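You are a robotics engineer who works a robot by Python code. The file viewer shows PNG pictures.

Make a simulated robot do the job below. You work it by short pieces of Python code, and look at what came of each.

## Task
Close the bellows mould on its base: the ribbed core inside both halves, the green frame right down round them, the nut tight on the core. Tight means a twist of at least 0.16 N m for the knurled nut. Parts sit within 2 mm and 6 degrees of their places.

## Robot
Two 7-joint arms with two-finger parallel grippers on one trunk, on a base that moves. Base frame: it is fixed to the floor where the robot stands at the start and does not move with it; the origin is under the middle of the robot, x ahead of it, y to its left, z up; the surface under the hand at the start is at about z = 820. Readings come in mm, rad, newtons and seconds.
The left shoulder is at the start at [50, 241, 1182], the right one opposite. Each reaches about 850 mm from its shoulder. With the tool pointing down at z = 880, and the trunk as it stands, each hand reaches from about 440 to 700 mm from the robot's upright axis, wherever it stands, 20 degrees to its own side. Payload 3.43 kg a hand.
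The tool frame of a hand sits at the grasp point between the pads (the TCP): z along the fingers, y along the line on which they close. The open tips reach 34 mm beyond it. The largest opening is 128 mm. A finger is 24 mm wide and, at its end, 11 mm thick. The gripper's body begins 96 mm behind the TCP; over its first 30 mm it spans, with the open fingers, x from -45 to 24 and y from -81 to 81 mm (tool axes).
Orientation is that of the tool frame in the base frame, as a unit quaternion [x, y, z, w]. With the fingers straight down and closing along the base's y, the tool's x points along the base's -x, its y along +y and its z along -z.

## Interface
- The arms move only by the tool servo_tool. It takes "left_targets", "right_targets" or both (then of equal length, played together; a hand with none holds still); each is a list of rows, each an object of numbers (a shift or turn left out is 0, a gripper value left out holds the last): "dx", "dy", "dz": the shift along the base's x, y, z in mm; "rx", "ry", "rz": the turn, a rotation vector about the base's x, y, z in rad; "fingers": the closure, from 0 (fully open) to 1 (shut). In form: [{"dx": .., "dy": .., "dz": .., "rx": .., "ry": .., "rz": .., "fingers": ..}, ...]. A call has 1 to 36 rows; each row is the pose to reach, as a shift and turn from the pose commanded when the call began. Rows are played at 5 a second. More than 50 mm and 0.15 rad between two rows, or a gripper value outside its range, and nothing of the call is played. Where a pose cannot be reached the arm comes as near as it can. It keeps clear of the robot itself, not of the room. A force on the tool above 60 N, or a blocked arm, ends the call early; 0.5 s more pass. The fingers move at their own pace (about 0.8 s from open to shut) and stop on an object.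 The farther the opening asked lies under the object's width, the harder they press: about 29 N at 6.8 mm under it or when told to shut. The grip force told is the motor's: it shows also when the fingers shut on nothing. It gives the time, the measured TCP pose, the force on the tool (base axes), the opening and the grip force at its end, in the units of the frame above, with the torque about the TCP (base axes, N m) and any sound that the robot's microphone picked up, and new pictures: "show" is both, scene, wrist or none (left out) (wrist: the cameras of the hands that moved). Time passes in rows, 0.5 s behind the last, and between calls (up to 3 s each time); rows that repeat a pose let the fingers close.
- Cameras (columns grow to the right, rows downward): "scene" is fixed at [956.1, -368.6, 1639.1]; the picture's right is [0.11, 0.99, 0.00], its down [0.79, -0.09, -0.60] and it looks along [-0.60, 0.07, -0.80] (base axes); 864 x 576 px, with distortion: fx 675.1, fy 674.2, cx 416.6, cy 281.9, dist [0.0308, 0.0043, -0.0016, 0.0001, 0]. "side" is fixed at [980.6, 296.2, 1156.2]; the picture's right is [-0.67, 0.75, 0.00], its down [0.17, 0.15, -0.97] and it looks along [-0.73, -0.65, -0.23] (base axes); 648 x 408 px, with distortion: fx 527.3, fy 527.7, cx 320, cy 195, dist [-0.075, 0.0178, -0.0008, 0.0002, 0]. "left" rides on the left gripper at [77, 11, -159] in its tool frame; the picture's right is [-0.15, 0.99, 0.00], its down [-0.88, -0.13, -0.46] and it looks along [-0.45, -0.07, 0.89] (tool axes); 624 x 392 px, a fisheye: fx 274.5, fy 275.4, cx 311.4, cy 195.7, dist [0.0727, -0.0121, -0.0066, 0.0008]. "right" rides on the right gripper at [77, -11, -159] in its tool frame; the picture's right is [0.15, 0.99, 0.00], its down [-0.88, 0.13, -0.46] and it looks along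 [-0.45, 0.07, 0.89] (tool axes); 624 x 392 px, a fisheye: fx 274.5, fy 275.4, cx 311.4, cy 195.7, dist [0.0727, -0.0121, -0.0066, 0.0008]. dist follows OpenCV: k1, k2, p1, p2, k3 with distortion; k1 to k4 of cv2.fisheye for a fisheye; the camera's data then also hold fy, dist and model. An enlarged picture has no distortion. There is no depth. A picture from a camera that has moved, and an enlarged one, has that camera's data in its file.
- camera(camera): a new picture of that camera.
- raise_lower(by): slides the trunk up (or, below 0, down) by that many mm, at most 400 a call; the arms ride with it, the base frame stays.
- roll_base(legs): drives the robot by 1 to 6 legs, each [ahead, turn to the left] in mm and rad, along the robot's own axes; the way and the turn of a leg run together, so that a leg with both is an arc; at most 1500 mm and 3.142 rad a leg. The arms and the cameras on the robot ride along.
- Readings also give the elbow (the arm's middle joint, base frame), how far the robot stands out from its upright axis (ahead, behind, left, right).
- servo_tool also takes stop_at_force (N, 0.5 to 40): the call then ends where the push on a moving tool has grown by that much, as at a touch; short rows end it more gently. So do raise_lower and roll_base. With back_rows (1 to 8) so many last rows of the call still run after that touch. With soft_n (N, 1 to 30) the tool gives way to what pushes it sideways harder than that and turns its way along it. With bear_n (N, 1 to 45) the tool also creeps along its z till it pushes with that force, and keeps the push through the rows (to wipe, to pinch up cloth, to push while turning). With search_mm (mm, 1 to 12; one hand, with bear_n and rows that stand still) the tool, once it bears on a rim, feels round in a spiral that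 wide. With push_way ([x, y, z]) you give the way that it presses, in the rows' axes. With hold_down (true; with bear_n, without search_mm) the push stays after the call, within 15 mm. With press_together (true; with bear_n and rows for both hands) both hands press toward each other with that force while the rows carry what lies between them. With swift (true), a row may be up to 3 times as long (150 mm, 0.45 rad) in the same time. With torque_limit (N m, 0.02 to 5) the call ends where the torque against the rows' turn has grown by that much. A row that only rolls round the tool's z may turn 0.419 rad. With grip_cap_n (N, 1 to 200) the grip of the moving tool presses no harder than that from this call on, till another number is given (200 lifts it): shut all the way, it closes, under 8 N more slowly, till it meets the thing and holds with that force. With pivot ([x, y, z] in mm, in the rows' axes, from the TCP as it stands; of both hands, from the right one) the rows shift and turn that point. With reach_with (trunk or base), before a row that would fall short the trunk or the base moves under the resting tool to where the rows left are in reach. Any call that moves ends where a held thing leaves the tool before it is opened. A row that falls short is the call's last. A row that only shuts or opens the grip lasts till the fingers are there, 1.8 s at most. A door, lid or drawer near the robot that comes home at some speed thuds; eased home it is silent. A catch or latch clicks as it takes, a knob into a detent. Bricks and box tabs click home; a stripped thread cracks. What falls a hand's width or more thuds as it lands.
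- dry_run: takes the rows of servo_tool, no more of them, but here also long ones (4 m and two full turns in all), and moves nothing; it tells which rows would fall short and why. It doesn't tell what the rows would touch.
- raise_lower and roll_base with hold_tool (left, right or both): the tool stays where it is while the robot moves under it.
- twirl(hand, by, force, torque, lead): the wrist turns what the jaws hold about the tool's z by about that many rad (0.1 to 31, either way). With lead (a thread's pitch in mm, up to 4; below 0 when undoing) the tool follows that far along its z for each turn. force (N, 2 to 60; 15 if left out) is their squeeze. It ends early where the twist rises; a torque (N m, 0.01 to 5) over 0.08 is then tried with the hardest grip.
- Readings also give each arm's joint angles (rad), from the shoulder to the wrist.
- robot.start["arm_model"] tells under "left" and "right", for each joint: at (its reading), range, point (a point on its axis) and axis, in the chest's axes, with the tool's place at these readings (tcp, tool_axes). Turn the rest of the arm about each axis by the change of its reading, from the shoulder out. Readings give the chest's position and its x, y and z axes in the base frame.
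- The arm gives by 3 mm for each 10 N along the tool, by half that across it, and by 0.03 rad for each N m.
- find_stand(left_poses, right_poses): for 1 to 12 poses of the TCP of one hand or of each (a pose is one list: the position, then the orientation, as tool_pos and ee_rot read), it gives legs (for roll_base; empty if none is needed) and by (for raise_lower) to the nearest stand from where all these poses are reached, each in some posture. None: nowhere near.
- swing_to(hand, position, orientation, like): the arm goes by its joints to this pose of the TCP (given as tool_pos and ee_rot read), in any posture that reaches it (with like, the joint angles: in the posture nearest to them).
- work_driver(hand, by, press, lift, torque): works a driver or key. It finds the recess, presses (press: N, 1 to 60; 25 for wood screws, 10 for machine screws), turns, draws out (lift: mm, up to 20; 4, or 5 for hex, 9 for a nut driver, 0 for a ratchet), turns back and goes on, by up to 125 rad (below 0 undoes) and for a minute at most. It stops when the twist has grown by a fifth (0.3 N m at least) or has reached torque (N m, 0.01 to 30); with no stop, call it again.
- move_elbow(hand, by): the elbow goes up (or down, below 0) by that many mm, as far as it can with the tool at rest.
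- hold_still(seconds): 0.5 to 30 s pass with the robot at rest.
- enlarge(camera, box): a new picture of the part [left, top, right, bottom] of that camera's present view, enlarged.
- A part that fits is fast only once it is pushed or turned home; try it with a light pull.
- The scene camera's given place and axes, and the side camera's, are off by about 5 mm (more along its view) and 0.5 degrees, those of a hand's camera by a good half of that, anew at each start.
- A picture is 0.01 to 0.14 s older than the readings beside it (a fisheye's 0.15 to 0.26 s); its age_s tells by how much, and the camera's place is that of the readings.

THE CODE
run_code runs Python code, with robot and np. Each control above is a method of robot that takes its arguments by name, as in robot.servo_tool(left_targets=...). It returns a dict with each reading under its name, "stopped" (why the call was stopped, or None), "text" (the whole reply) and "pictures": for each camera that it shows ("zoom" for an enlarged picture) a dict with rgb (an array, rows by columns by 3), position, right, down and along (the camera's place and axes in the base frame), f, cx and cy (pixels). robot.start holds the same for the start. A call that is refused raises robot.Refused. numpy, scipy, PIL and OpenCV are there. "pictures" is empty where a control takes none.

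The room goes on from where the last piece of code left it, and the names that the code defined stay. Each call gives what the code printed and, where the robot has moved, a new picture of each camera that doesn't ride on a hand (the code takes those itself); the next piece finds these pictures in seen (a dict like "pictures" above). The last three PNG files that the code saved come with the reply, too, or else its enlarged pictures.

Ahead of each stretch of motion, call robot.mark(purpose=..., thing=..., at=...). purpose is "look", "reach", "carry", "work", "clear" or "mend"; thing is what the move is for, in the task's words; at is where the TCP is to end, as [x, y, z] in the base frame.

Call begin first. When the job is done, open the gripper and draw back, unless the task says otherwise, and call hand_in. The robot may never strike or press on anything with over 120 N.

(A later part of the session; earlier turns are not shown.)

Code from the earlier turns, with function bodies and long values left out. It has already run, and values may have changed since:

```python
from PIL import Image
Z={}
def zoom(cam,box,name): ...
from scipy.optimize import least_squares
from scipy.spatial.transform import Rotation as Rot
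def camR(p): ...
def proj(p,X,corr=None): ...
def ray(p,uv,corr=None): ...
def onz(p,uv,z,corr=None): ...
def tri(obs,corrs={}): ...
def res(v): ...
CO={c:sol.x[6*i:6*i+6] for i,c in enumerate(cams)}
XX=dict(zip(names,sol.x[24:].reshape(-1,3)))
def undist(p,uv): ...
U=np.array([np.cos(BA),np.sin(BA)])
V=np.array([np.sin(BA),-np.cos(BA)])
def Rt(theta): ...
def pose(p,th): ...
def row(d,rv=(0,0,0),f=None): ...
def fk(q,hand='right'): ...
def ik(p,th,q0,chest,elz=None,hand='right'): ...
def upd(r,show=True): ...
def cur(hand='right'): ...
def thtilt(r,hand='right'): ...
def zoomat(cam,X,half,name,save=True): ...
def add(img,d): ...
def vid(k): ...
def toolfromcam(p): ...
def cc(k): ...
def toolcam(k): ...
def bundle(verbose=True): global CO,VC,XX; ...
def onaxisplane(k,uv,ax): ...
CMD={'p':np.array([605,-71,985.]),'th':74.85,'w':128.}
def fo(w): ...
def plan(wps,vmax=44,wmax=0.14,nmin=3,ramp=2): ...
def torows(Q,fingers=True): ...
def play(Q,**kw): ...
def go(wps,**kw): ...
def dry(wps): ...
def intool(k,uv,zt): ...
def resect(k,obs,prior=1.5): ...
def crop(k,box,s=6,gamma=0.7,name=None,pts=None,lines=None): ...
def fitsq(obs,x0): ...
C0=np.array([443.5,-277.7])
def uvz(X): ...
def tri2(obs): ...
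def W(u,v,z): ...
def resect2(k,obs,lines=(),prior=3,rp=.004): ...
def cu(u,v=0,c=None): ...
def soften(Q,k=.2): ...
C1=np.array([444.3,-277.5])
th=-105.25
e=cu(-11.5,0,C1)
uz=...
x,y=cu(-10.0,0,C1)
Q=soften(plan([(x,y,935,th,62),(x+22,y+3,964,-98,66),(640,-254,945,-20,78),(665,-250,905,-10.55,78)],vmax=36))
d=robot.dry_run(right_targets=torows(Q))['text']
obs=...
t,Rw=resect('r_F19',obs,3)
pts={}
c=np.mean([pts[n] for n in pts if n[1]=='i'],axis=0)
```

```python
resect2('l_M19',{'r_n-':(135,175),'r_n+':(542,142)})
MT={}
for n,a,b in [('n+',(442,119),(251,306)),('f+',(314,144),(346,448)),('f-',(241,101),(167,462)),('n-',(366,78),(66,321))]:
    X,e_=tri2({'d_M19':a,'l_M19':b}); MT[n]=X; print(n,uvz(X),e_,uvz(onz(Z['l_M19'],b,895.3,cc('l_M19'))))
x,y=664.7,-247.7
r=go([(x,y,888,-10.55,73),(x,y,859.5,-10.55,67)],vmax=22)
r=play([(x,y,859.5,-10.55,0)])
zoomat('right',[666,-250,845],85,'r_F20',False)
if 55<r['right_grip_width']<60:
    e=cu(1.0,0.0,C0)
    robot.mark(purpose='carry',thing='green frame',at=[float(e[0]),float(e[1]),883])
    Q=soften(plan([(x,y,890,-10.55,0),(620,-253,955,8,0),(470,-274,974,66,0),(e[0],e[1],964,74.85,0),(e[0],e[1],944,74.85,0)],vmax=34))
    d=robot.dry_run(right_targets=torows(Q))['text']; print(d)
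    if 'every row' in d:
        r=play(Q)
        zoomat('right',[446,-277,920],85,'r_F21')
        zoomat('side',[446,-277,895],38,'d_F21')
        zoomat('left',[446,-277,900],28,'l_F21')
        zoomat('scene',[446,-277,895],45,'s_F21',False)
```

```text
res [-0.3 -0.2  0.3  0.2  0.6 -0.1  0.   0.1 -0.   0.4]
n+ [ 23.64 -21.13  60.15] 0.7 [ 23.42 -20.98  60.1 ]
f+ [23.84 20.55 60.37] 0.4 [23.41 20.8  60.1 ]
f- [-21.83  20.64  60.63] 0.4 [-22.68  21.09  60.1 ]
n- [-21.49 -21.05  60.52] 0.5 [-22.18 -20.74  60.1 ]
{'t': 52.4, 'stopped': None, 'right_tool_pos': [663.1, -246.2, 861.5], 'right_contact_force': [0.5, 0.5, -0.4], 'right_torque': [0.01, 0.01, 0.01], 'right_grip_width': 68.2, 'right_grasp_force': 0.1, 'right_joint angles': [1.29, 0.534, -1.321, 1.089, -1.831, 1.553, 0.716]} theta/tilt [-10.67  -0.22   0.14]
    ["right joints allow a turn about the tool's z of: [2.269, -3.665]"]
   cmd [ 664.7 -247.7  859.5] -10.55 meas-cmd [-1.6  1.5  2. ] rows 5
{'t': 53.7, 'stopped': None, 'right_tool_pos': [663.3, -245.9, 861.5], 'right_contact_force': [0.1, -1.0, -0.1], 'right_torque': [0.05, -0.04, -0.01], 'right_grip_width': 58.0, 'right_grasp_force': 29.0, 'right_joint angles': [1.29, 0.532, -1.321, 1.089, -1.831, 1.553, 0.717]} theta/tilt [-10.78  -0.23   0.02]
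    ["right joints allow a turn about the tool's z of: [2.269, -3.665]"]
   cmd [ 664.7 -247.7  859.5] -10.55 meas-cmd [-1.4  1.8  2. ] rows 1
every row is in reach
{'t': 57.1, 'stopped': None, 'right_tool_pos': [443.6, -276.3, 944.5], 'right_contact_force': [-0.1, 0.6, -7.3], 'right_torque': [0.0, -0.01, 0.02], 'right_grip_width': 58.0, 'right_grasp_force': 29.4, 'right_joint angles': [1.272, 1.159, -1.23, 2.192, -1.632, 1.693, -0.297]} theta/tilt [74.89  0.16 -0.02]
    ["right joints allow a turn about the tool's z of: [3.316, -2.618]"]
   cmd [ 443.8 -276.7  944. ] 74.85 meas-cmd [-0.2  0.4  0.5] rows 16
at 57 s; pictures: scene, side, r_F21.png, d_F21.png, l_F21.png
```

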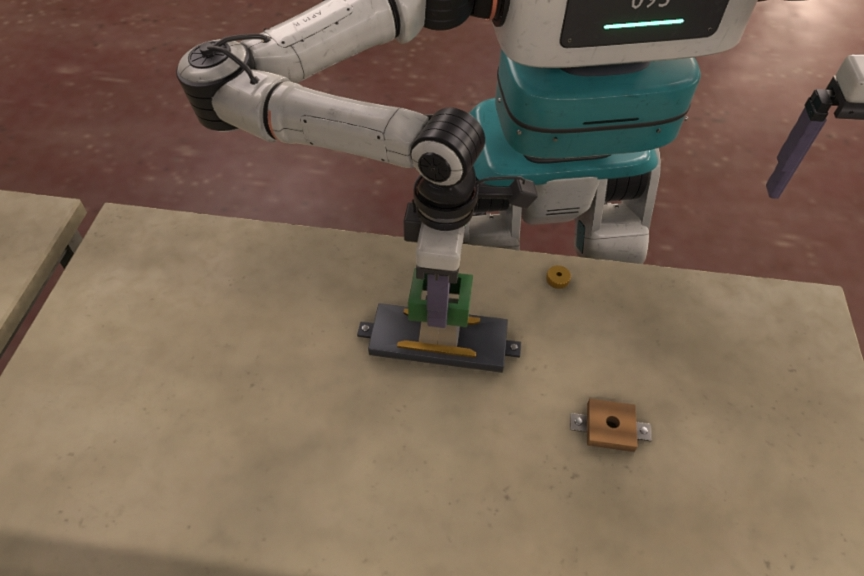

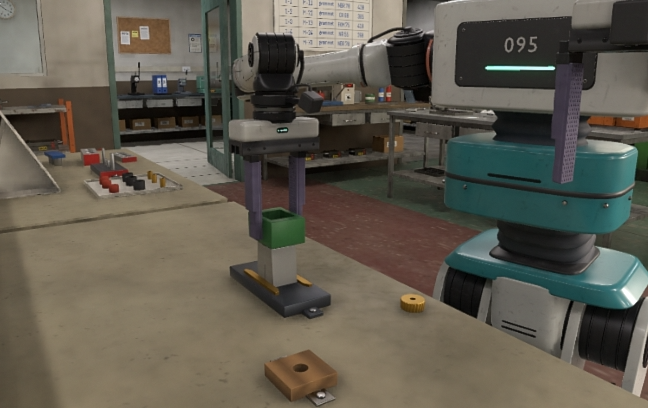

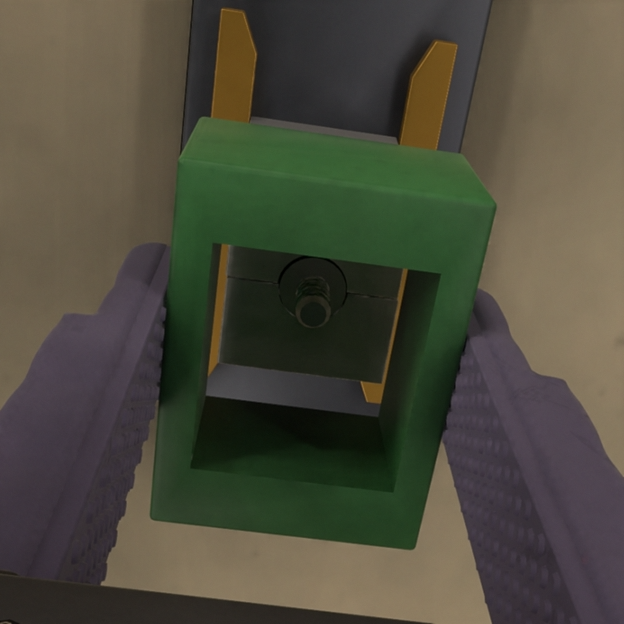

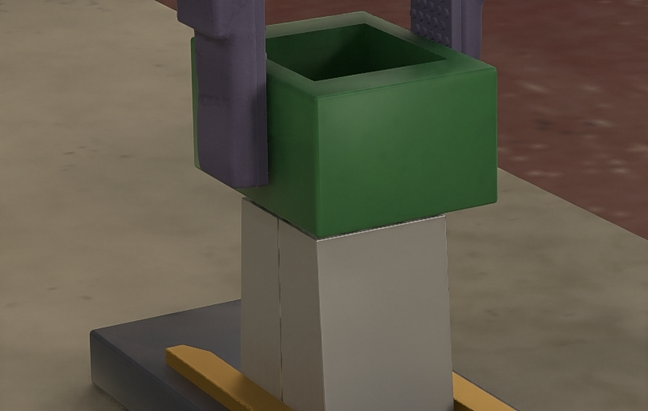

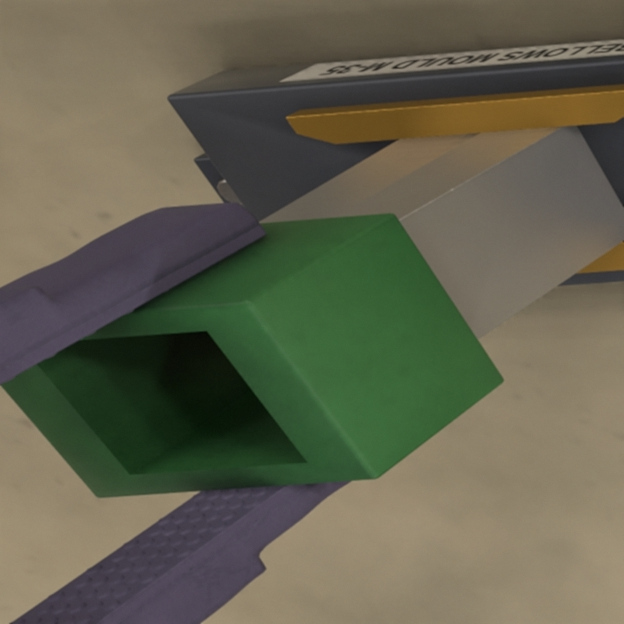

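```python
zoomat('right',[446,-277,905],42,'r_Fz21',False)
c1=crop('r_Fz21',(0,60,624,624),2,0.6,'c1')
resect2('l_F21',{'r_n-':(286,117),'b_n-':(168,97)})
for n,a,b in [('n+',(448,59),(206,331)),('f+',(314,81),(308,463)),('f-',None,(131,474)),('n-',(362,23),(37,342))]:
    if a: X,e_=tri2({'d_F21':a,'l_F21':b}); print(n,uvz(X),e_)
for n,a,b in [('bn+',(497,202),(394,213)),('bf+',(316,237),(504,380))]:
    X,e_=tri2({'d_F21':a,'l_F21':b}); print(n,uvz(X),e_)
Image.fromarray(Z['s_F21']['rgb']).save('s_F21.png')
```

```text
res [ 0.2  0.4 -0.1 -0.4  0.2 -0.2  0.2  0.1  0.2  0.3]
n+ [ 23.48 -22.51 106.83] 2.4
f+ [ 24.06  20.39 107.02] 1.9
n- [-23.17 -21.3  105.85] 2.8
bn+ [ 37.79 -29.69  66.8 ] 1.7
bf+ [37.47 27.73 66.8 ] 0.7
at 57 s; pictures: c1.png, s_F21.png
```

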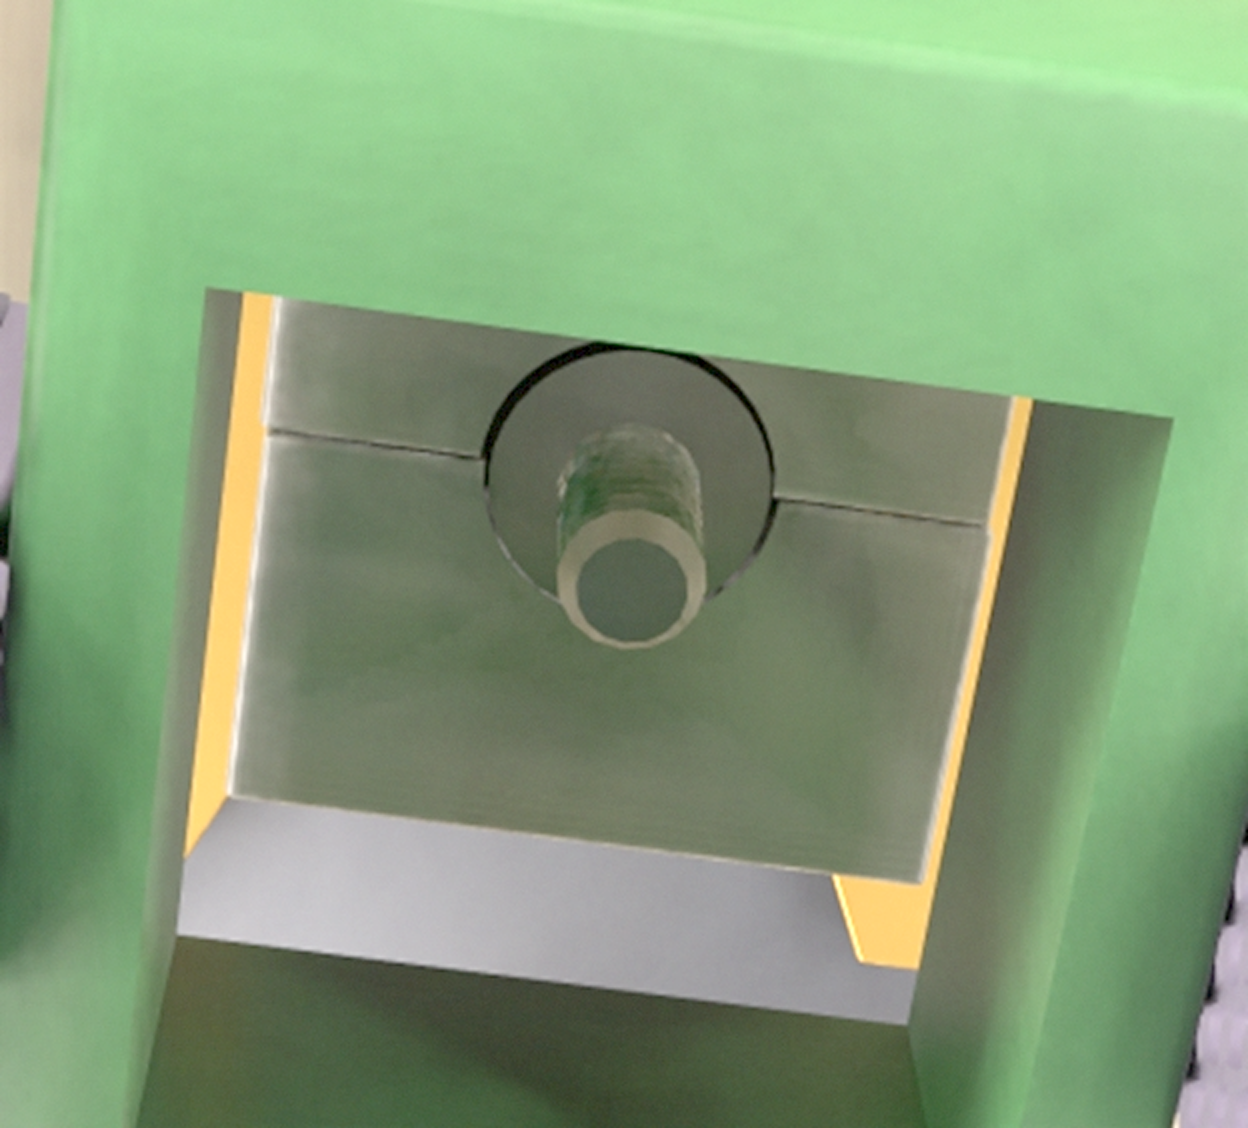

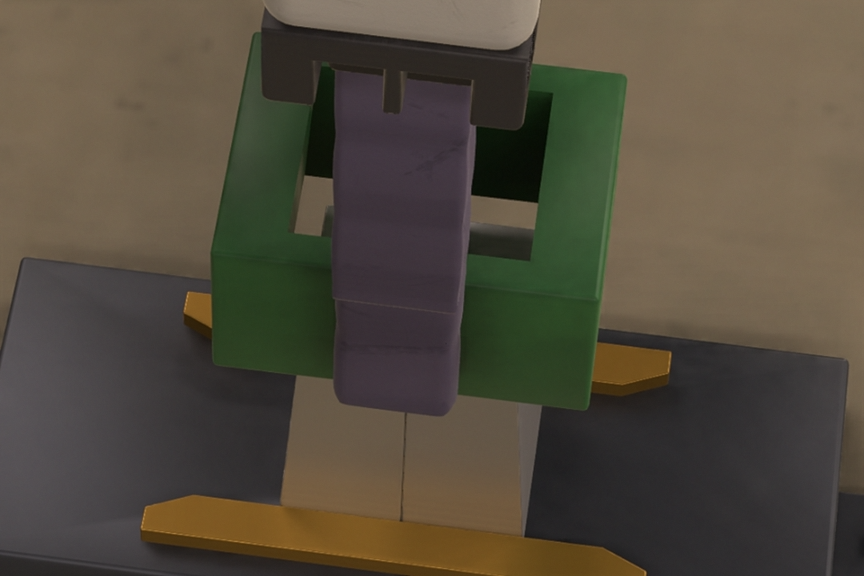

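```python
def fitframe(obs,x0):
    def res(v):
        Rm=Rot.from_rotvec(v[3:]); return np.concatenate([proj(toolcam(k),v[:3]+Rm.apply(m),CO['r'])[0]-uv for k,m,uv in obs])
    s=least_squares(res,x0,x_scale='jac'); print(s.x[:3].round(2),np.degrees(s.x[3:]).round(2),s.fun.round(1)); return s.x
fr=fitframe([('r_Fz21',(24.3,-21.4,0),c1(206,287)),('r_Fz21',(24.3,21.4,0),c1(1173,418)),('r_F21',(-24.3,-21.4,0),(191,467)),('r_F21',(-24.3,21.4,0),(394,491)),('r_Fz21',(-27.2,-21.4,40),c1(176,935)),('r_Fz21',(-27.2,21.4,40),c1(908,1025)),('r_F21',(38.7,-28.7,0),(178,158)),('r_F21',(38.7,28.7,0),(496,204)),('r_F21',(-38.7,28.7,0),(416,549)),('r_F21',(-38.7,-28.7,0),(150,519)),('r_F21',(38.7,-28.7,40),(200,117)),('r_F21',(38.7,28.7,40),(461,154))],np.array([0,0,4,0,0,0.]))
for uv in [c1(228,797),c1(922,883),c1(265,430),c1(988,525)]: print(intool('r_Fz21',uv,fr[2]+40+7).round(2))
for uv,z in [((211,254),106.8),((600,300),106.8),((214,364),66.8),((588,409),66.8),((627,74),106.8),((252,33),106.8)]: print(uvz(onz(Z['s_F21'],uv,835.2+z,CO['s'])))
```

```text
[-1.06  0.33  5.22] [ 0.37 -0.25 -0.23] [-0.1 -0.3 -0.7 -1.5 -0.7  1.2 -0.1  1.   1.7 -1.2 -2.  -1.9  1.1  0.7  0.4 -1.2 -1.   2.7  0.5  2.9  0.5  1.3  1.3  1.4]
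[-22.87 -19.56  52.22]
[-22.54  22.1   52.22]
[  0.15 -19.79  52.22]
[ 0.39 21.78 52.22]
[-39.01  27.74 106.8 ]
[ 38.82  27.37 106.8 ]
[-38.94  27.31  66.8 ]
[38.71 26.93 66.8 ]
[ 38.5  -29.64 106.8 ]
[-39.39 -28.86 106.8 ]
at 57 s; pictures: none, as the robot has not moved
```

```python
x,y=cu(1.7,0.9,C0); th=75.0
zs=[942.5,940.5,938.5,936.5,934,930,925,920,915,910,905,900,896,892,889,886.5,884.5,882.5,880.5,879,878]
r=play([(x,y,z,th,0) for z in zs],stop_at_force=11)
zoomat('right',[446,-277,880],85,'r_F22')
zoomat('side',[446,-277,865],38,'d_F22')
zoomat('scene',[446,-277,865],45,'s_F22')
```

```text
{'t': 62.0, 'stopped': "stopped in row 21 (right hand): the force on the tool changed by as much as was asked; the commanded pose now lies on the row's line, as far along as the tool got", 'right_tool_pos': [445.2, -275.9, 884.7], 'right_contact_force': [-0.1, 0.1, -5.5], 'right_torque': [0.1, -0.01, 0.02], 'right_grip_width': 58.0, 'right_grasp_force': 29.9, 'right_joint angles': [1.176, 1.152, -1.333, 2.162, -1.773, 1.555, -0.311]} theta/tilt [74.89  0.16 -0.02]
    ["right joints allow a turn about the tool's z of: [3.316, -2.618]", "stopped in row 21 (right hand): the force on the tool changed by as much as was asked; the commanded pose now lies on the row's line, as far along as the tool got"]
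   cmd [ 444.8 -276.3  878. ] 75.0 meas-cmd [0.4 0.4 6.7] rows 21
at 62 s; pictures: scene, side, r_F22.png, d_F22.png, s_F22.png
```

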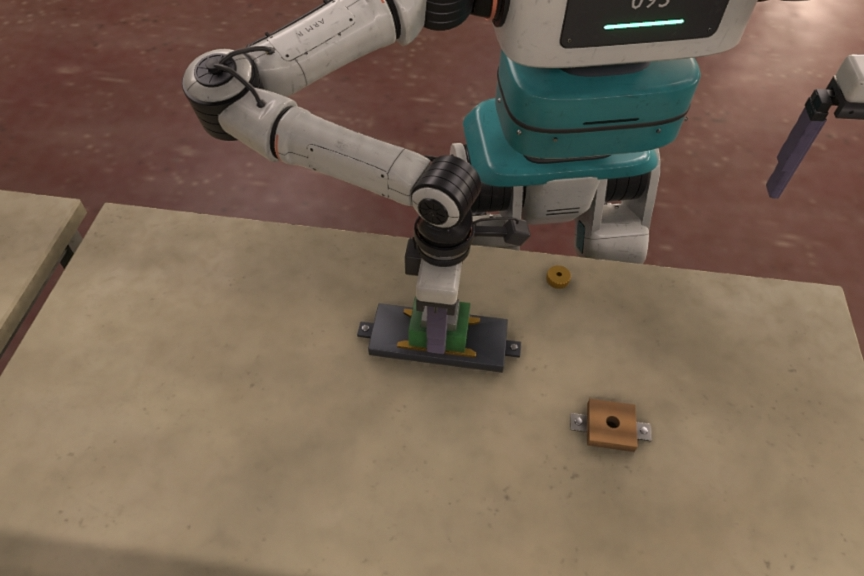

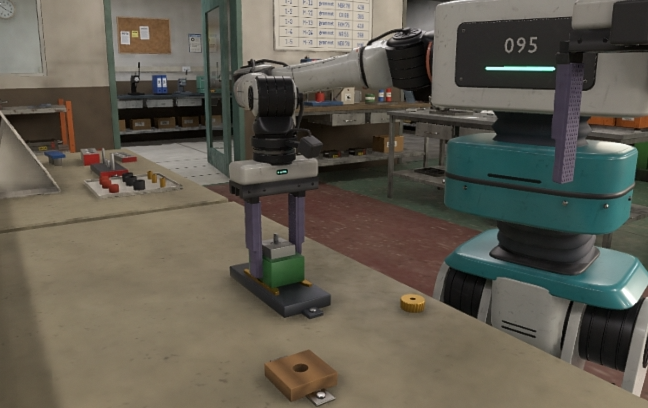

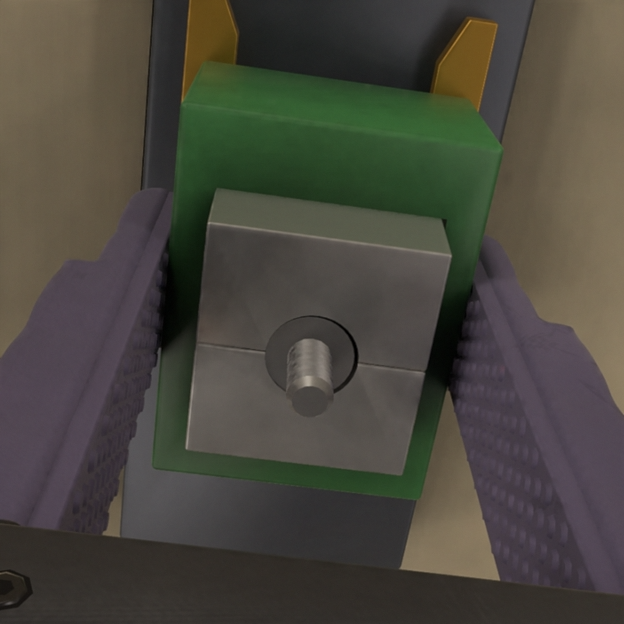

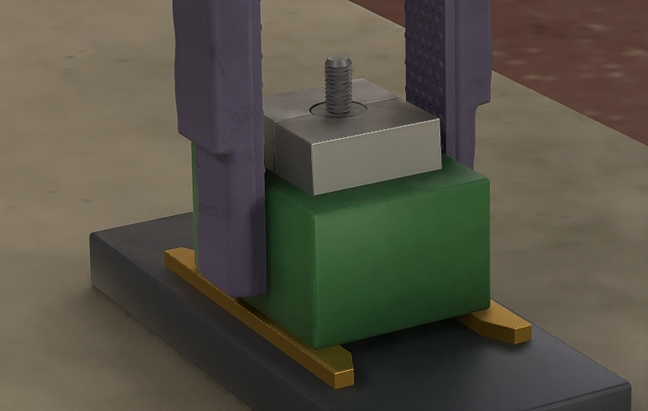

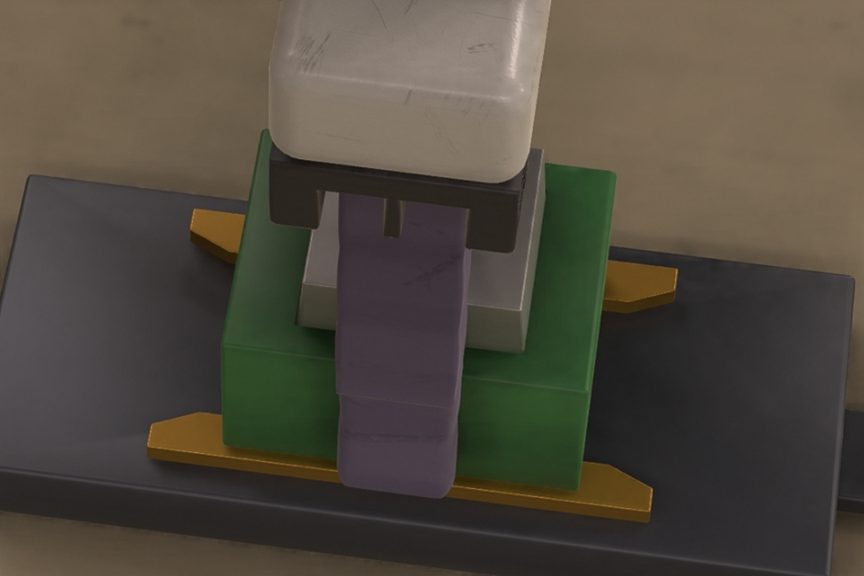

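```python
for n,a,b in [('bot f+',(579,490),(316,349)),('top f+',(588,388),(313,212)),('top n+',(617,171),(490,177)),('bot f-',(223,444),(196,271)),('half f+',(523,306),(311,143)),('half n+',(544,149),(440,117))]:
    X,e_=tri2({'s_F22':a,'d_F22':b}); print(n,uvz(X),e_)
zoomat('side',W(38,0,8),20,'d_Fz22',False)
crop('d_Fz22',(0,0,648,411),2,0.6,'c1')
print({k:Z['s_F22'][k] for k in ('f','cx','cy')},{k:Z['s_B14'][k] for k in ('f','cx','cy')})
```

```text
bot f+ [39.15 29.39  6.1 ] 0.1
top f+ [38.76 29.01 46.41] 0.1
top n+ [ 39.13 -27.84  45.48] 0.3
bot f- [-39.07  28.29   3.71] 2.0
half f+ [23.39 20.61 60.83] 1.8
half n+ [ 23.31 -20.66  60.42] 0.5
{'f': 4313.6, 'cx': 272.9, 'cy': 37.9} {'f': 4313.6, 'cx': 272.9, 'cy': 37.9}
at 62 s; pictures: c1.png
```

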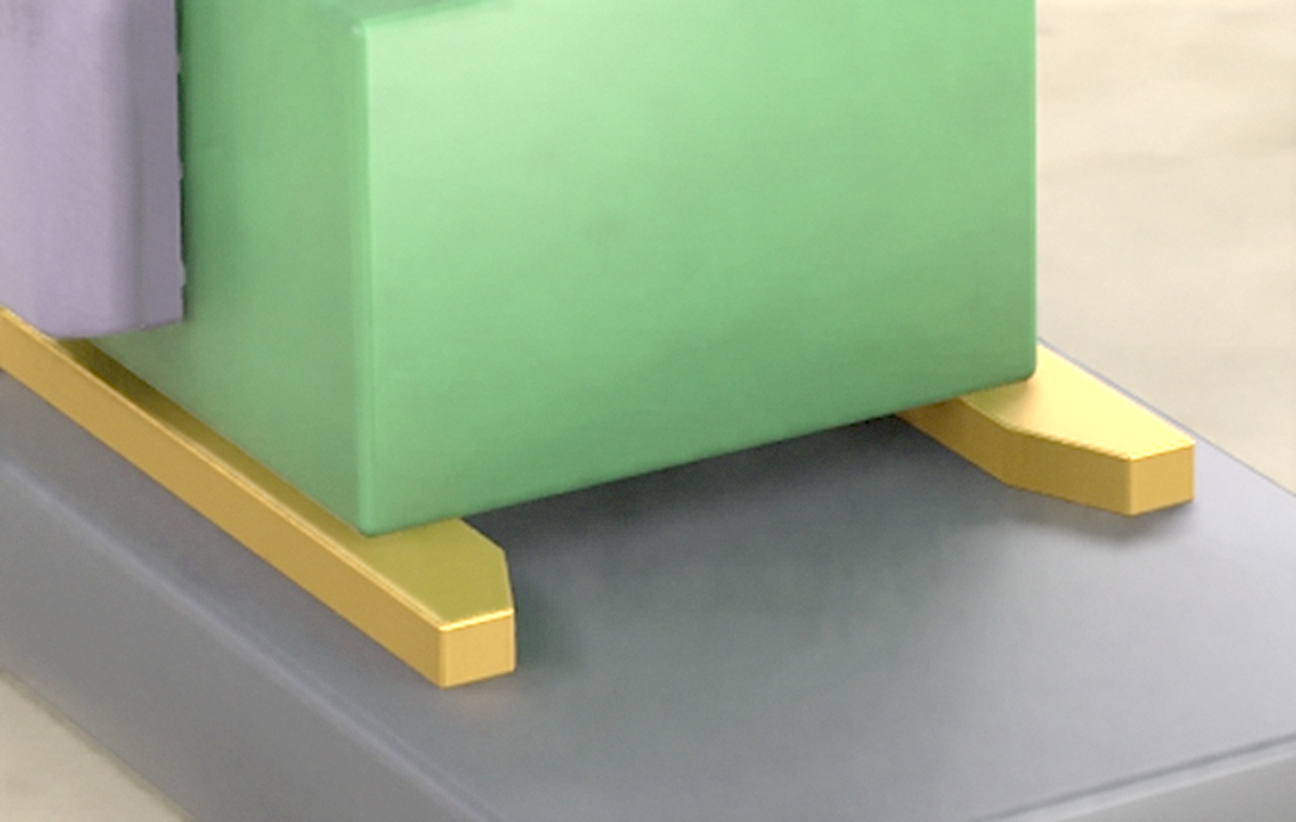

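```python
CMD['p'][2]=882.0
robot.mark(purpose='work',thing='green frame, pressed right down',at=[float(x),float(y),883])
r=play([(x,y,z,th,0) for z in (880,878,876.5,875.5)])
zoomat('side',W(38,0,8),20,'d_Fz23',False)
robot.mark(purpose='clear',thing='green frame',at=[float(x),float(y),960])
r=play([(x,y,879.5,th,0),(x,y,880,th,76),(x,y,880,th,76)])
```

```text
{'t': 62.9, 'stopped': None, 'right_tool_pos': [445.2, -275.8, 884.6], 'right_contact_force': [-1.5, -1.4, 11.1], 'right_torque': [-0.1, 0.62, -0.03], 'right_grip_width': 58.0, 'right_grasp_force': 29.4, 'right_joint angles': [1.173, 1.152, -1.332, 2.157, -1.773, 1.553, -0.316]} theta/tilt [74.89  0.16 -0.02]
    ["right joints allow a turn about the tool's z of: [3.316, -2.618]"]
   cmd [ 444.8 -276.3  875.5] 75.0 meas-cmd [0.4 0.5 9.1] rows 4
{'t': 64.0, 'stopped': None, 'right_tool_pos': [444.6, -276.0, 882.3], 'right_contact_force': [0.2, 0.1, -0.6], 'right_torque': [-0.01, 0.04, -0.01], 'right_grip_width': 75.7, 'right_grasp_force': 0.1, 'right_joint angles': [1.171, 1.15, -1.333, 2.159, -1.777, 1.552, -0.314]} theta/tilt [74.89  0.    0.  ]
    ["right joints allow a turn about the tool's z of: [3.316, -2.618]"]
   cmd [ 444.8 -276.3  880. ] 75.0 meas-cmd [-0.2  0.3  2.3] rows 3
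at 64 s; pictures: scene, side, 234_zoom.png
```

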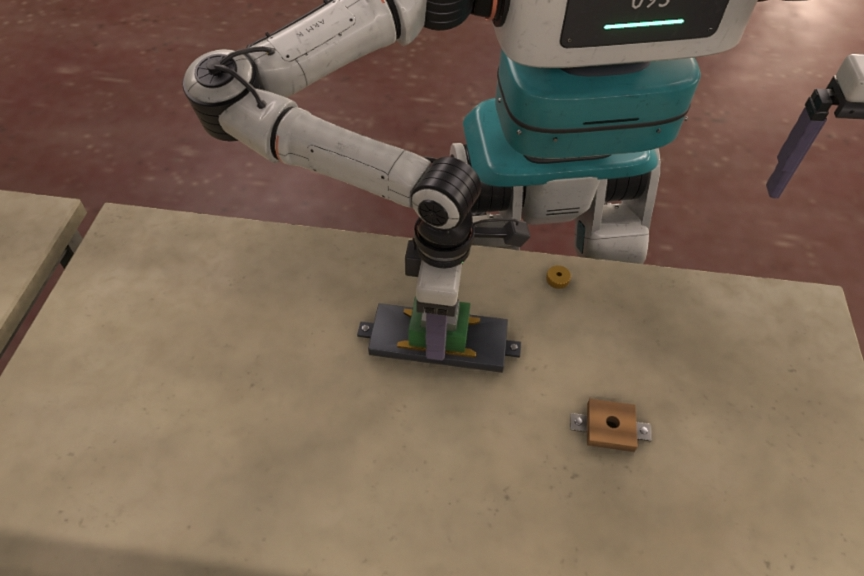

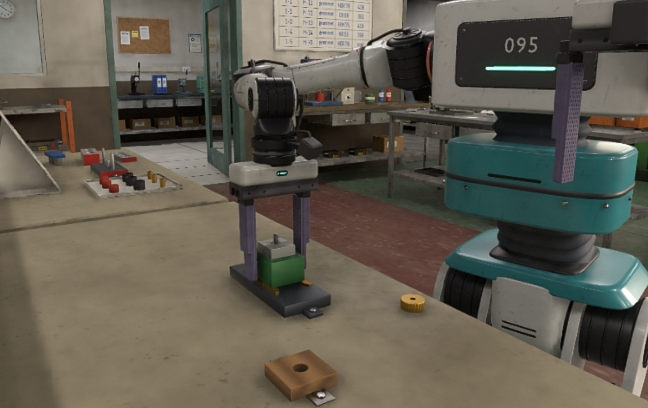

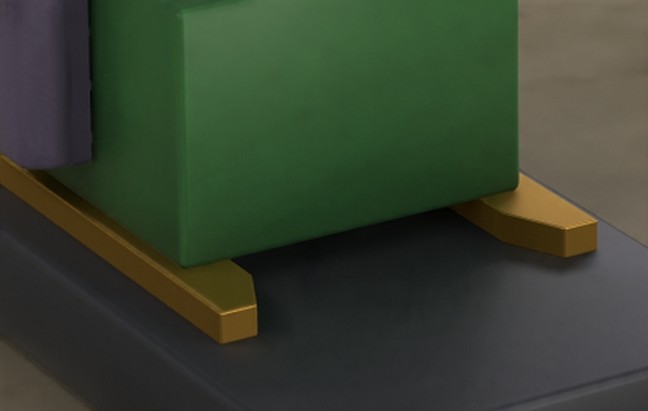

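```python
robot.mark(purpose='reach',thing='knurled nut',at=[358,-81,855])
Q=soften(plan([(x,y,932,th,76),(x-8,y+22,964,82,72),(360,-92,935,125,52),(355.8,-81.6,880,135,50)],vmax=38))
print(np.c_[(Q[:,:2]-C0)@U,(Q[:,:2]-C0)@V,Q[:,2:]].round())
d=robot.dry_run(right_targets=torows(Q))['text']; print(d)
if 'every row' in d:
    r=play(Q); print(r['right_elbow'])
    zoomat('right',[358,-81,832],50,'r_N24')
    zoomat('side',[446,-277,865],38,'d_M24')
    zoomat('side',[358,-81,842],30,'d_N24')
    zoomat('scene',[446,-277,865],45,'s_M24',False)
```

```text
[[   2.    1.  892.   75.   76.]
 [   2.    1.  916.   75.   76.]
 [   8.   -3.  951.   77.   75.]
 [  29.  -19.  964.   85.   71.]
 [  56.  -41.  962.   92.   66.]
 [  83.  -64.  959.  100.   63.]
 [ 110.  -88.  954.  107.   59.]
 [ 135. -110.  948.  115.   56.]
 [ 153. -126.  939.  122.   53.]
 [ 163. -133.  916.  130.   51.]
 [ 166. -135.  892.  133.   50.]
 [ 166. -136.  882.  135.   50.]
 [ 166. -136.  880.  135.   50.]]
every row is in reach
{'t': 67.0, 'stopped': None, 'right_tool_pos': [355.3, -80.4, 883.4], 'right_contact_force': [-0.6, 0.3, -0.1], 'right_torque': [0.01, 0.0, -0.02], 'right_grip_width': 49.7, 'right_grasp_force': 0.1, 'right_joint angles': [1.297, 0.522, -1.562, 2.307, -1.833, 1.635, -0.576]} theta/tilt [134.82  -0.11   0.04]
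    ["right joints allow a turn about the tool's z of: [3.665, -2.443]"]
   cmd [355.8 -81.6 880. ] 135.0 meas-cmd [-0.5  1.2  3.4] rows 13
[398.5, -380.2, 1104.4]
at 67 s; pictures: scene, side, r_N24.png, d_M24.png, d_N24.png
```

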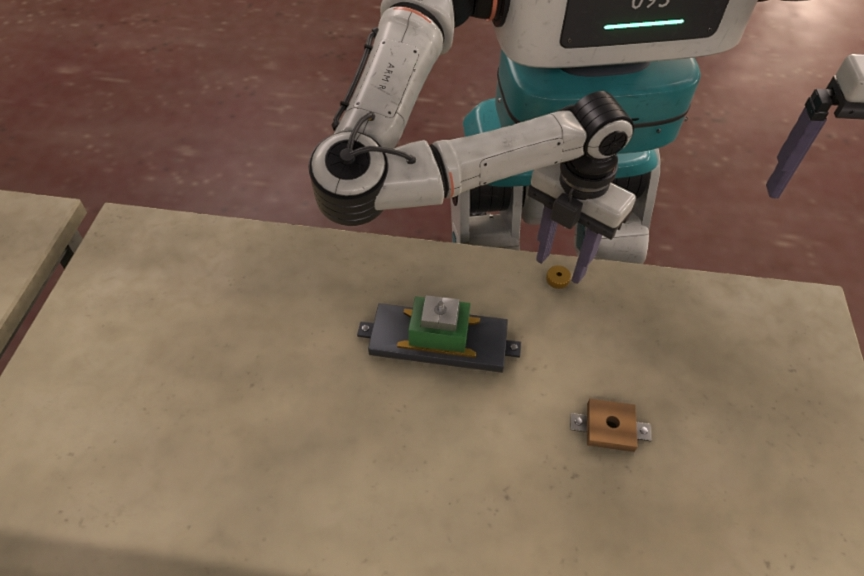

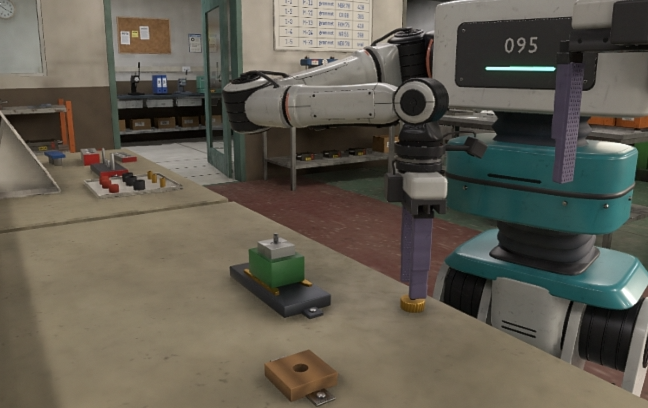

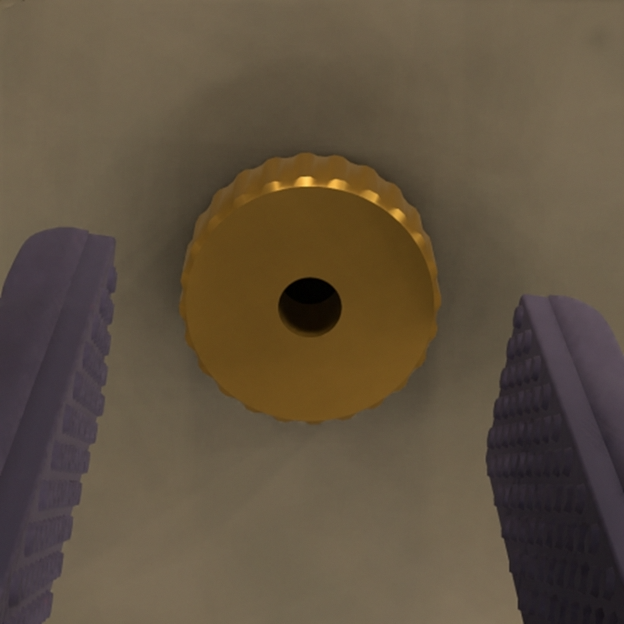

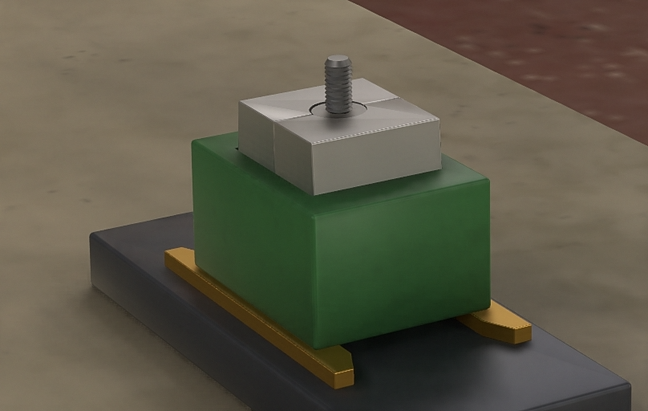

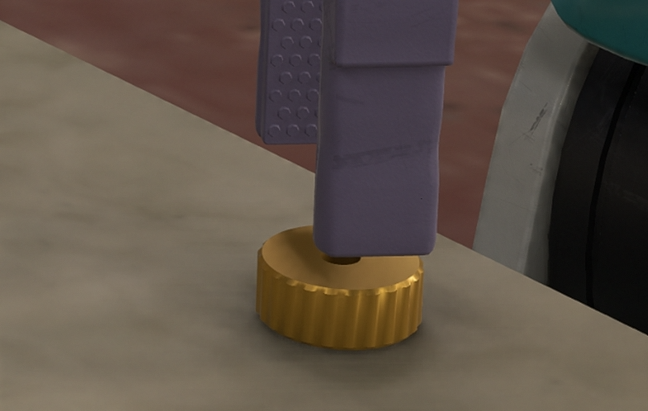

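```python
zoomat('scene',[358,-81,850],30,'s_N24')
zoomat('side',[446,-277,903],9,'d_stud24')
Image.fromarray(Z['s_M24']['rgb']).save('s_M24.png')
# fingertip height from the side picture (far finger's inner tip edge, near finger's outer tip edge)
for uv,off in [((290,144),-25),((375,256),35)]:
    ax=np.array([358.4,-81])+off*np.array([.707,.707]); print(onaxisplane('d_N24',uv,ax))
for uv in [(257,262),(424,262)]: print(onaxisplane('d_N24',uv,XX['N'][:2]))
for zt in (51,52,53,54): print(zt,intool('r_N24',(310,307),zt).round(2),np.linalg.norm(intool('r_N24',(180,300),zt+1)-intool('r_N24',(441,300),zt+1)).round(2))
```

```text
(6.2, 846.2)
(1.3, 846.4)
(18.0, 827.9)
(-17.9, 830.8)
51 [-0.03  0.54 51.  ] 35.58
52 [-0.39  0.6  52.  ] 35.75
53 [-0.75  0.65 53.  ] 35.92
54 [-1.11  0.71 54.  ] 36.08
at 67 s; pictures: s_N24.png, d_stud24.png, s_M24.png
```

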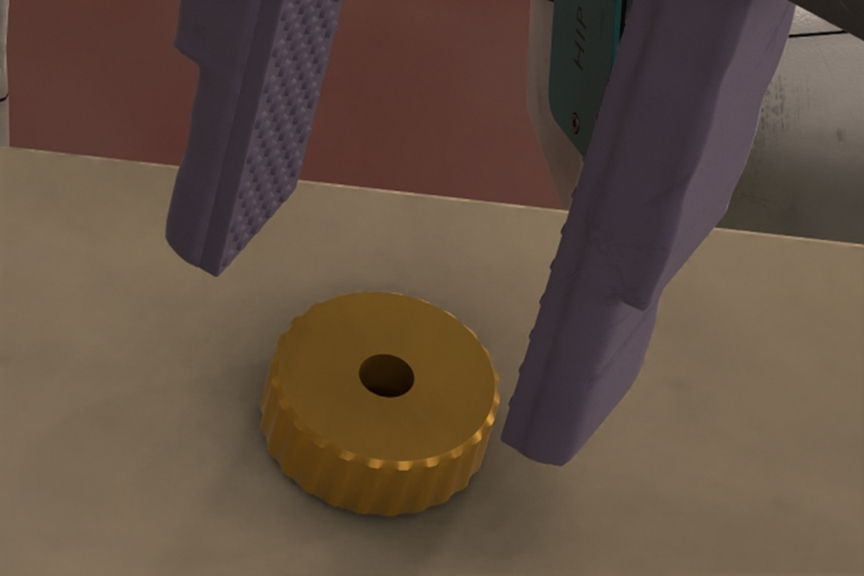

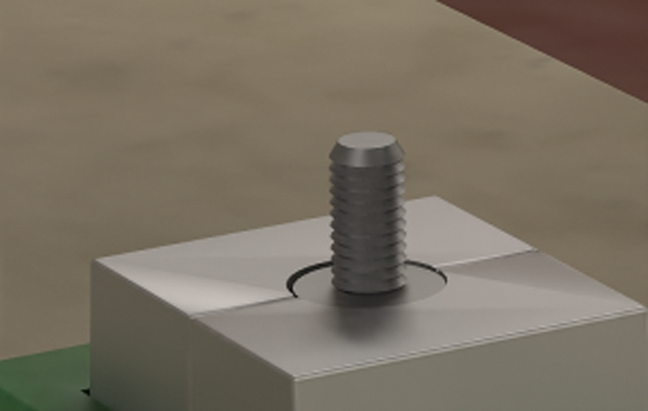

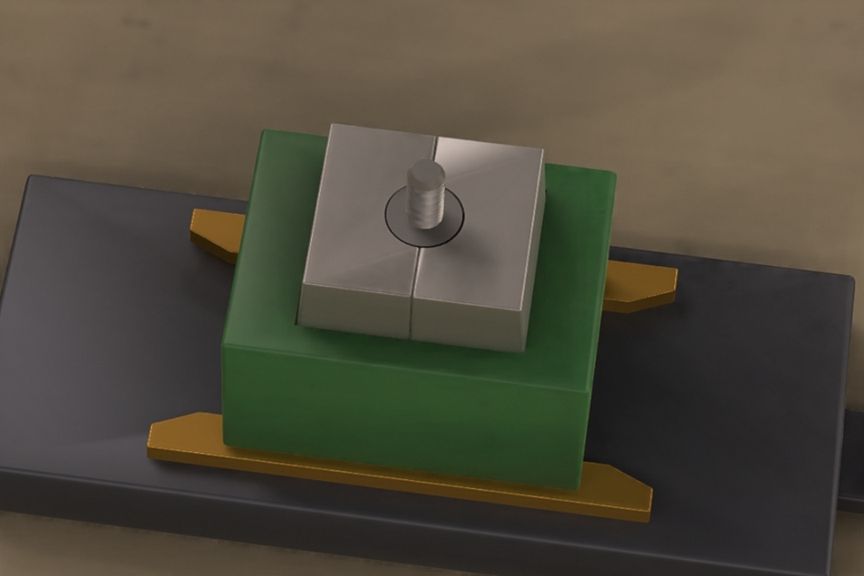

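```python
X,e_=tri2({'s_N24':(218,277),'d_N24':(264,145)}); print(X,e_)
zt=X[2]
a=onz(Z['s_N24'],(218,277),zt,CO['s']); b=onz(Z['s_N24'],(297,189),zt,CO['s']); c=onz(Z['s_N24'],(501,442),zt,CO['s'])
print(a,b,c,np.linalg.norm(a-b),np.linalg.norm(a-c),'centre',(b+c)/2,'nut',onz(Z['s_N24'],(386.5,375.5),830.8,CO['s']))
print(intool('r_N24',(310,307),zt+34.5-830.8))
STUD,e_=tri2({'s_M24':(426,170),'d_stud24':(367,140)}); print(STUD,uvz(STUD),e_)
g=Z['d_stud24']['rgb'][165:280,335:345].astype(float).mean((1,2)); g-=np.convolve(g,np.ones(11)/11,'same'); g=g[6:-6]
ps=np.linspace(8,18,200); amp=[abs((g*np.exp(2j*np.pi*np.arange(len(g))/p)).sum()) for p in ps]; pp=ps[np.argmax(amp)]
print(pp,pp/abs(np.diff(proj(Z['d_stud24'],np.array([STUD-[0,0,8],STUD-[0,0,9]]),CO['d'])[:,1])))
```

```text
[ 347.7368 -108.0582  846.2987] 1.4
[ 347.5236 -107.9271  846.2987] [331.4227 -91.4038 846.2987] [384.553  -71.8325 846.2987] 23.070682465032416 51.7106975450796 centre [357.9878 -81.6182 846.2987] nut [358.3896 -80.8387 830.8   ]
[ 0.33    0.4872 49.9987]
[ 445.9554 -276.8815  911.0687] [ 0.07 -0.38 75.87] 0.5
11.417085427135678 [1.2566]
at 67 s; pictures: none, as the robot has not moved
```

```python
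x,y,th=356.1,-80.9,135
r=play([(x,y,z,th,46) for z in (874,865,858,855.3,854.6)])
r=play([(x,y,854.6,th,0)])
zoomat('right',[358,-81,832],50,'r_N25',False)
zoomat('side',[358,-81,835],25,'d_N25',False)
if 32<r['right_grip_width']<38:
    robot.mark(purpose='carry',thing='knurled nut',at=[446,-277,948])
    Q=soften(plan([(x,y,880,th+5,0),(385,-145,950,155,0),(436,-262,966,189,0),(443.6,-277.2,953,195,0)],vmax=36))
    print(np.c_[(Q[:,:2]-C0)@U,(Q[:,:2]-C0)@V,Q[:,2:]].round())
    d=robot.dry_run(right_targets=torows(Q))['text']; print(d)
    if 'every row' in d:
        r=play(Q)
        zoomat('right',[446,-277,915],60,'r_N26')
        zoomat('side',[446,-277,912],20,'d_N26')
        zoomat('scene',[446,-277,912],30,'s_N26')
```

```text
{'t': 68.2, 'stopped': None, 'right_tool_pos': [356.3, -80.8, 858.1], 'right_contact_force': [0.3, -0.2, -0.8], 'right_torque': [0.0, 0.0, -0.02], 'right_grip_width': 45.8, 'right_grasp_force': 0.1, 'right_joint angles': [1.25, 0.525, -1.613, 2.281, -1.913, 1.599, -0.593]} theta/tilt [134.82  -0.11   0.04]
    ["right joints allow a turn about the tool's z of: [3.665, -2.443]"]
   cmd [356.1 -80.9 854.6] 135.0 meas-cmd [0.2 0.1 3.5] rows 5
{'t': 69.2, 'stopped': None, 'right_tool_pos': [356.4, -80.9, 857.8], 'right_contact_force': [-0.5, -0.5, 0.3], 'right_torque': [0.0, -0.01, 0.0], 'right_grip_width': 34.7, 'right_grasp_force': 29.0, 'right_joint angles': [1.25, 0.524, -1.613, 2.279, -1.911, 1.599, -0.595]} theta/tilt [134.82  -0.11   0.04]
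    ["right joints allow a turn about the tool's z of: [3.665, -2.443]"]
   cmd [356.1 -80.9 854.6] 135.0 meas-cmd [0.3 0.  3.2] rows 1
[[ 167. -136.  866.  137.    0.]
 [ 166. -135.  889.  142.    0.]
 [ 152. -123.  917.  146.    0.]
 [ 131. -106.  939.  151.    0.]
 [ 107.  -86.  952.  157.    0.]
 [  82.  -67.  958.  164.    0.]
 [  59.  -49.  962.  172.    0.]
 [  37.  -31.  965.  180.    0.]
 [  17.  -15.  966.  187.    0.]
 [   6.   -5.  960.  192.    0.]
 [   2.   -1.  954.  194.    0.]
 [   1.   -0.  953.  195.    0.]]
every row is in reach
{'t': 71.9, 'stopped': None, 'right_tool_pos': [445.6, -277.8, 953.5], 'right_contact_force': [0.9, -1.2, -0.6], 'right_torque': [0.0, 0.03, 0.0], 'right_grip_width': 34.7, 'right_grasp_force': 28.7, 'right_joint angles': [1.4, 1.175, -1.34, 2.182, -1.58, 1.667, -2.4]} theta/tilt [-165.18   -0.03    0.23]
    ["right joints allow a turn about the tool's z of: [5.411, -0.524]"]
   cmd [ 443.6 -277.2  953. ] 195.0 meas-cmd [ 2.  -0.6  0.5] rows 12
at 72 s; pictures: scene, side, r_N26.png, d_N26.png, s_N26.png
```

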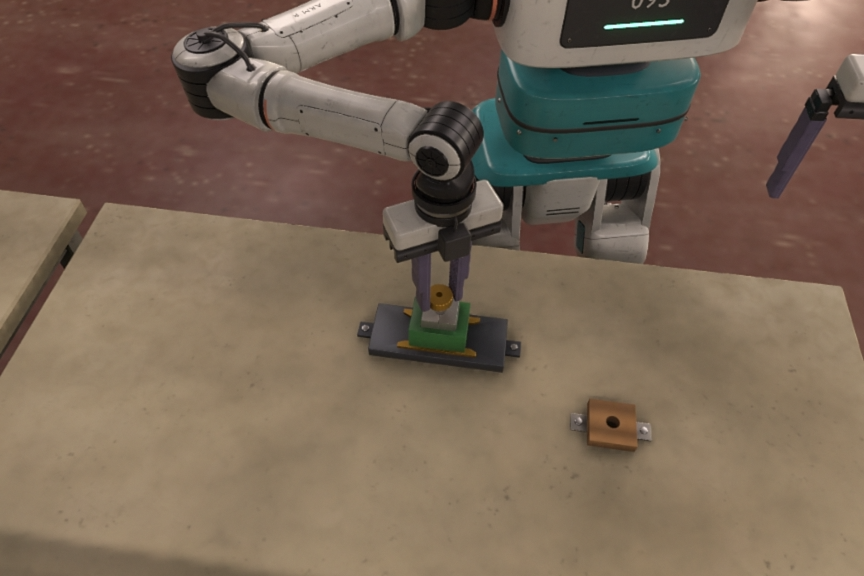

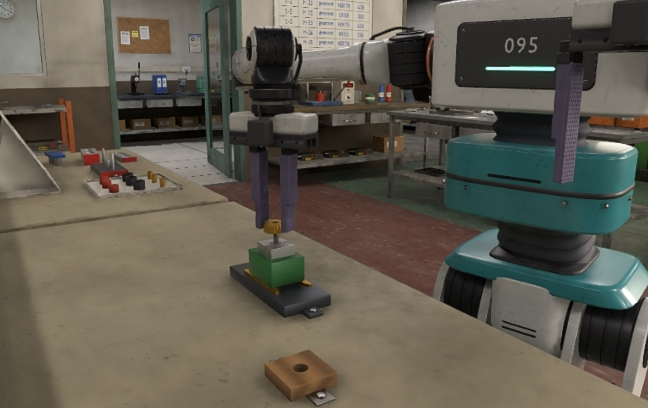

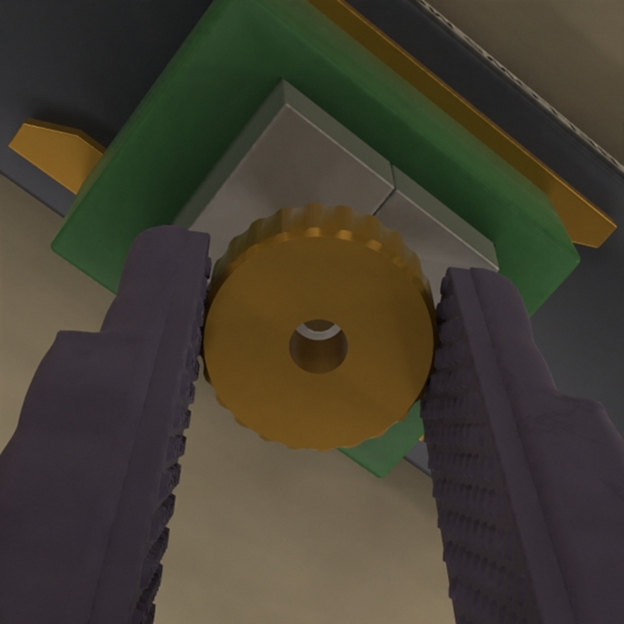

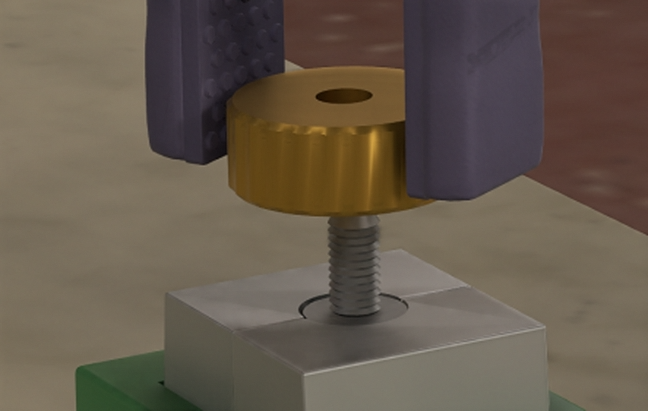

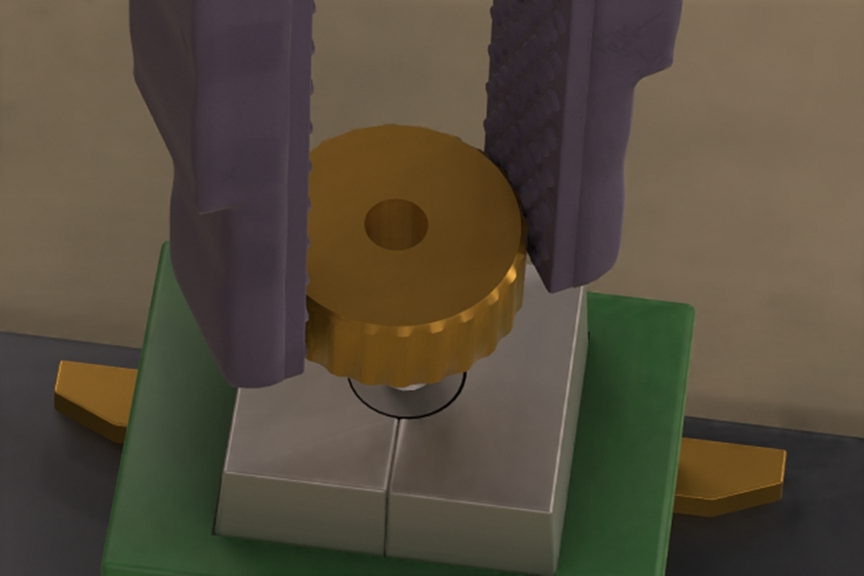

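```python
X,e_=tri2({'s_N26':(396,224.5),'d_N26':(344,95.5)}); print(X,e_,X-STUD)
print(intool('r_N26',(318.5,346),24.5))
print(proj(Z['d_N26'],STUD-[0,0,6],CO['d']))
a=onz(Z['s_N26'],(303,374),X[2]-9.8,CO['s']); b=onz(Z['s_N26'],(551,293),X[2]-9.8,CO['s']); print(a,b,(a+b)/2+11.6*np.array([np.cos(np.radians(195)),np.sin(np.radians(195)),0])-X)
print(tri2({'s_N26':(303,374),'d_N26':(202,165)}),tri2({'s_N26':(551,293),'d_N26':(407,197)}))
```

```text
[ 445.3781 -278.9877  929.0341] 0.8 [-0.5773 -2.1062 17.9654]
[-0.0252  0.0807 24.5   ]
[[354.8314 248.453 ]]
[ 461.6837 -293.6904  919.2341] [ 452.2302 -258.1501  919.2341] [ 0.3741  0.0651 -9.8   ]
(array([ 461.4895, -293.7115,  918.702 ]), np.float64(1.1)) (array([ 452.1679, -258.2127,  918.7305]), np.float64(1.8))
at 72 s; pictures: none, as the robot has not moved
```

```python
x,y,th=444.1,-275.05,195
r=play([(x,y,z,th,0) for z in (951.5,950,948.5,947.2,946,945,944,943,942,941)],stop_at_force=3)
zoomat('right',[446,-277,915],60,'r_N27')
zoomat('side',[446,-277,912],20,'d_N27')
zoomat('scene',[446,-277,912],30,'s_N27')
```

```text
{'t': 74.4, 'stopped': None, 'right_tool_pos': [444.2, -274.3, 943.9], 'right_contact_force': [-0.5, -0.1, -0.5], 'right_torque': [-0.01, 0.01, 0.04], 'right_grip_width': 34.7, 'right_grasp_force': 29.0, 'right_joint angles': [1.431, 1.169, -1.407, 2.183, -1.592, 1.63, -2.389]} theta/tilt [-165.3    -0.01    0.11]
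    ["right joints allow a turn about the tool's z of: [5.411, -0.524]"]
   cmd [ 444.1 -275.   941. ] 195.0 meas-cmd [0.1 0.8 2.9] rows 10
at 74 s; pictures: scene, side, r_N27.png, d_N27.png, s_N27.png
```

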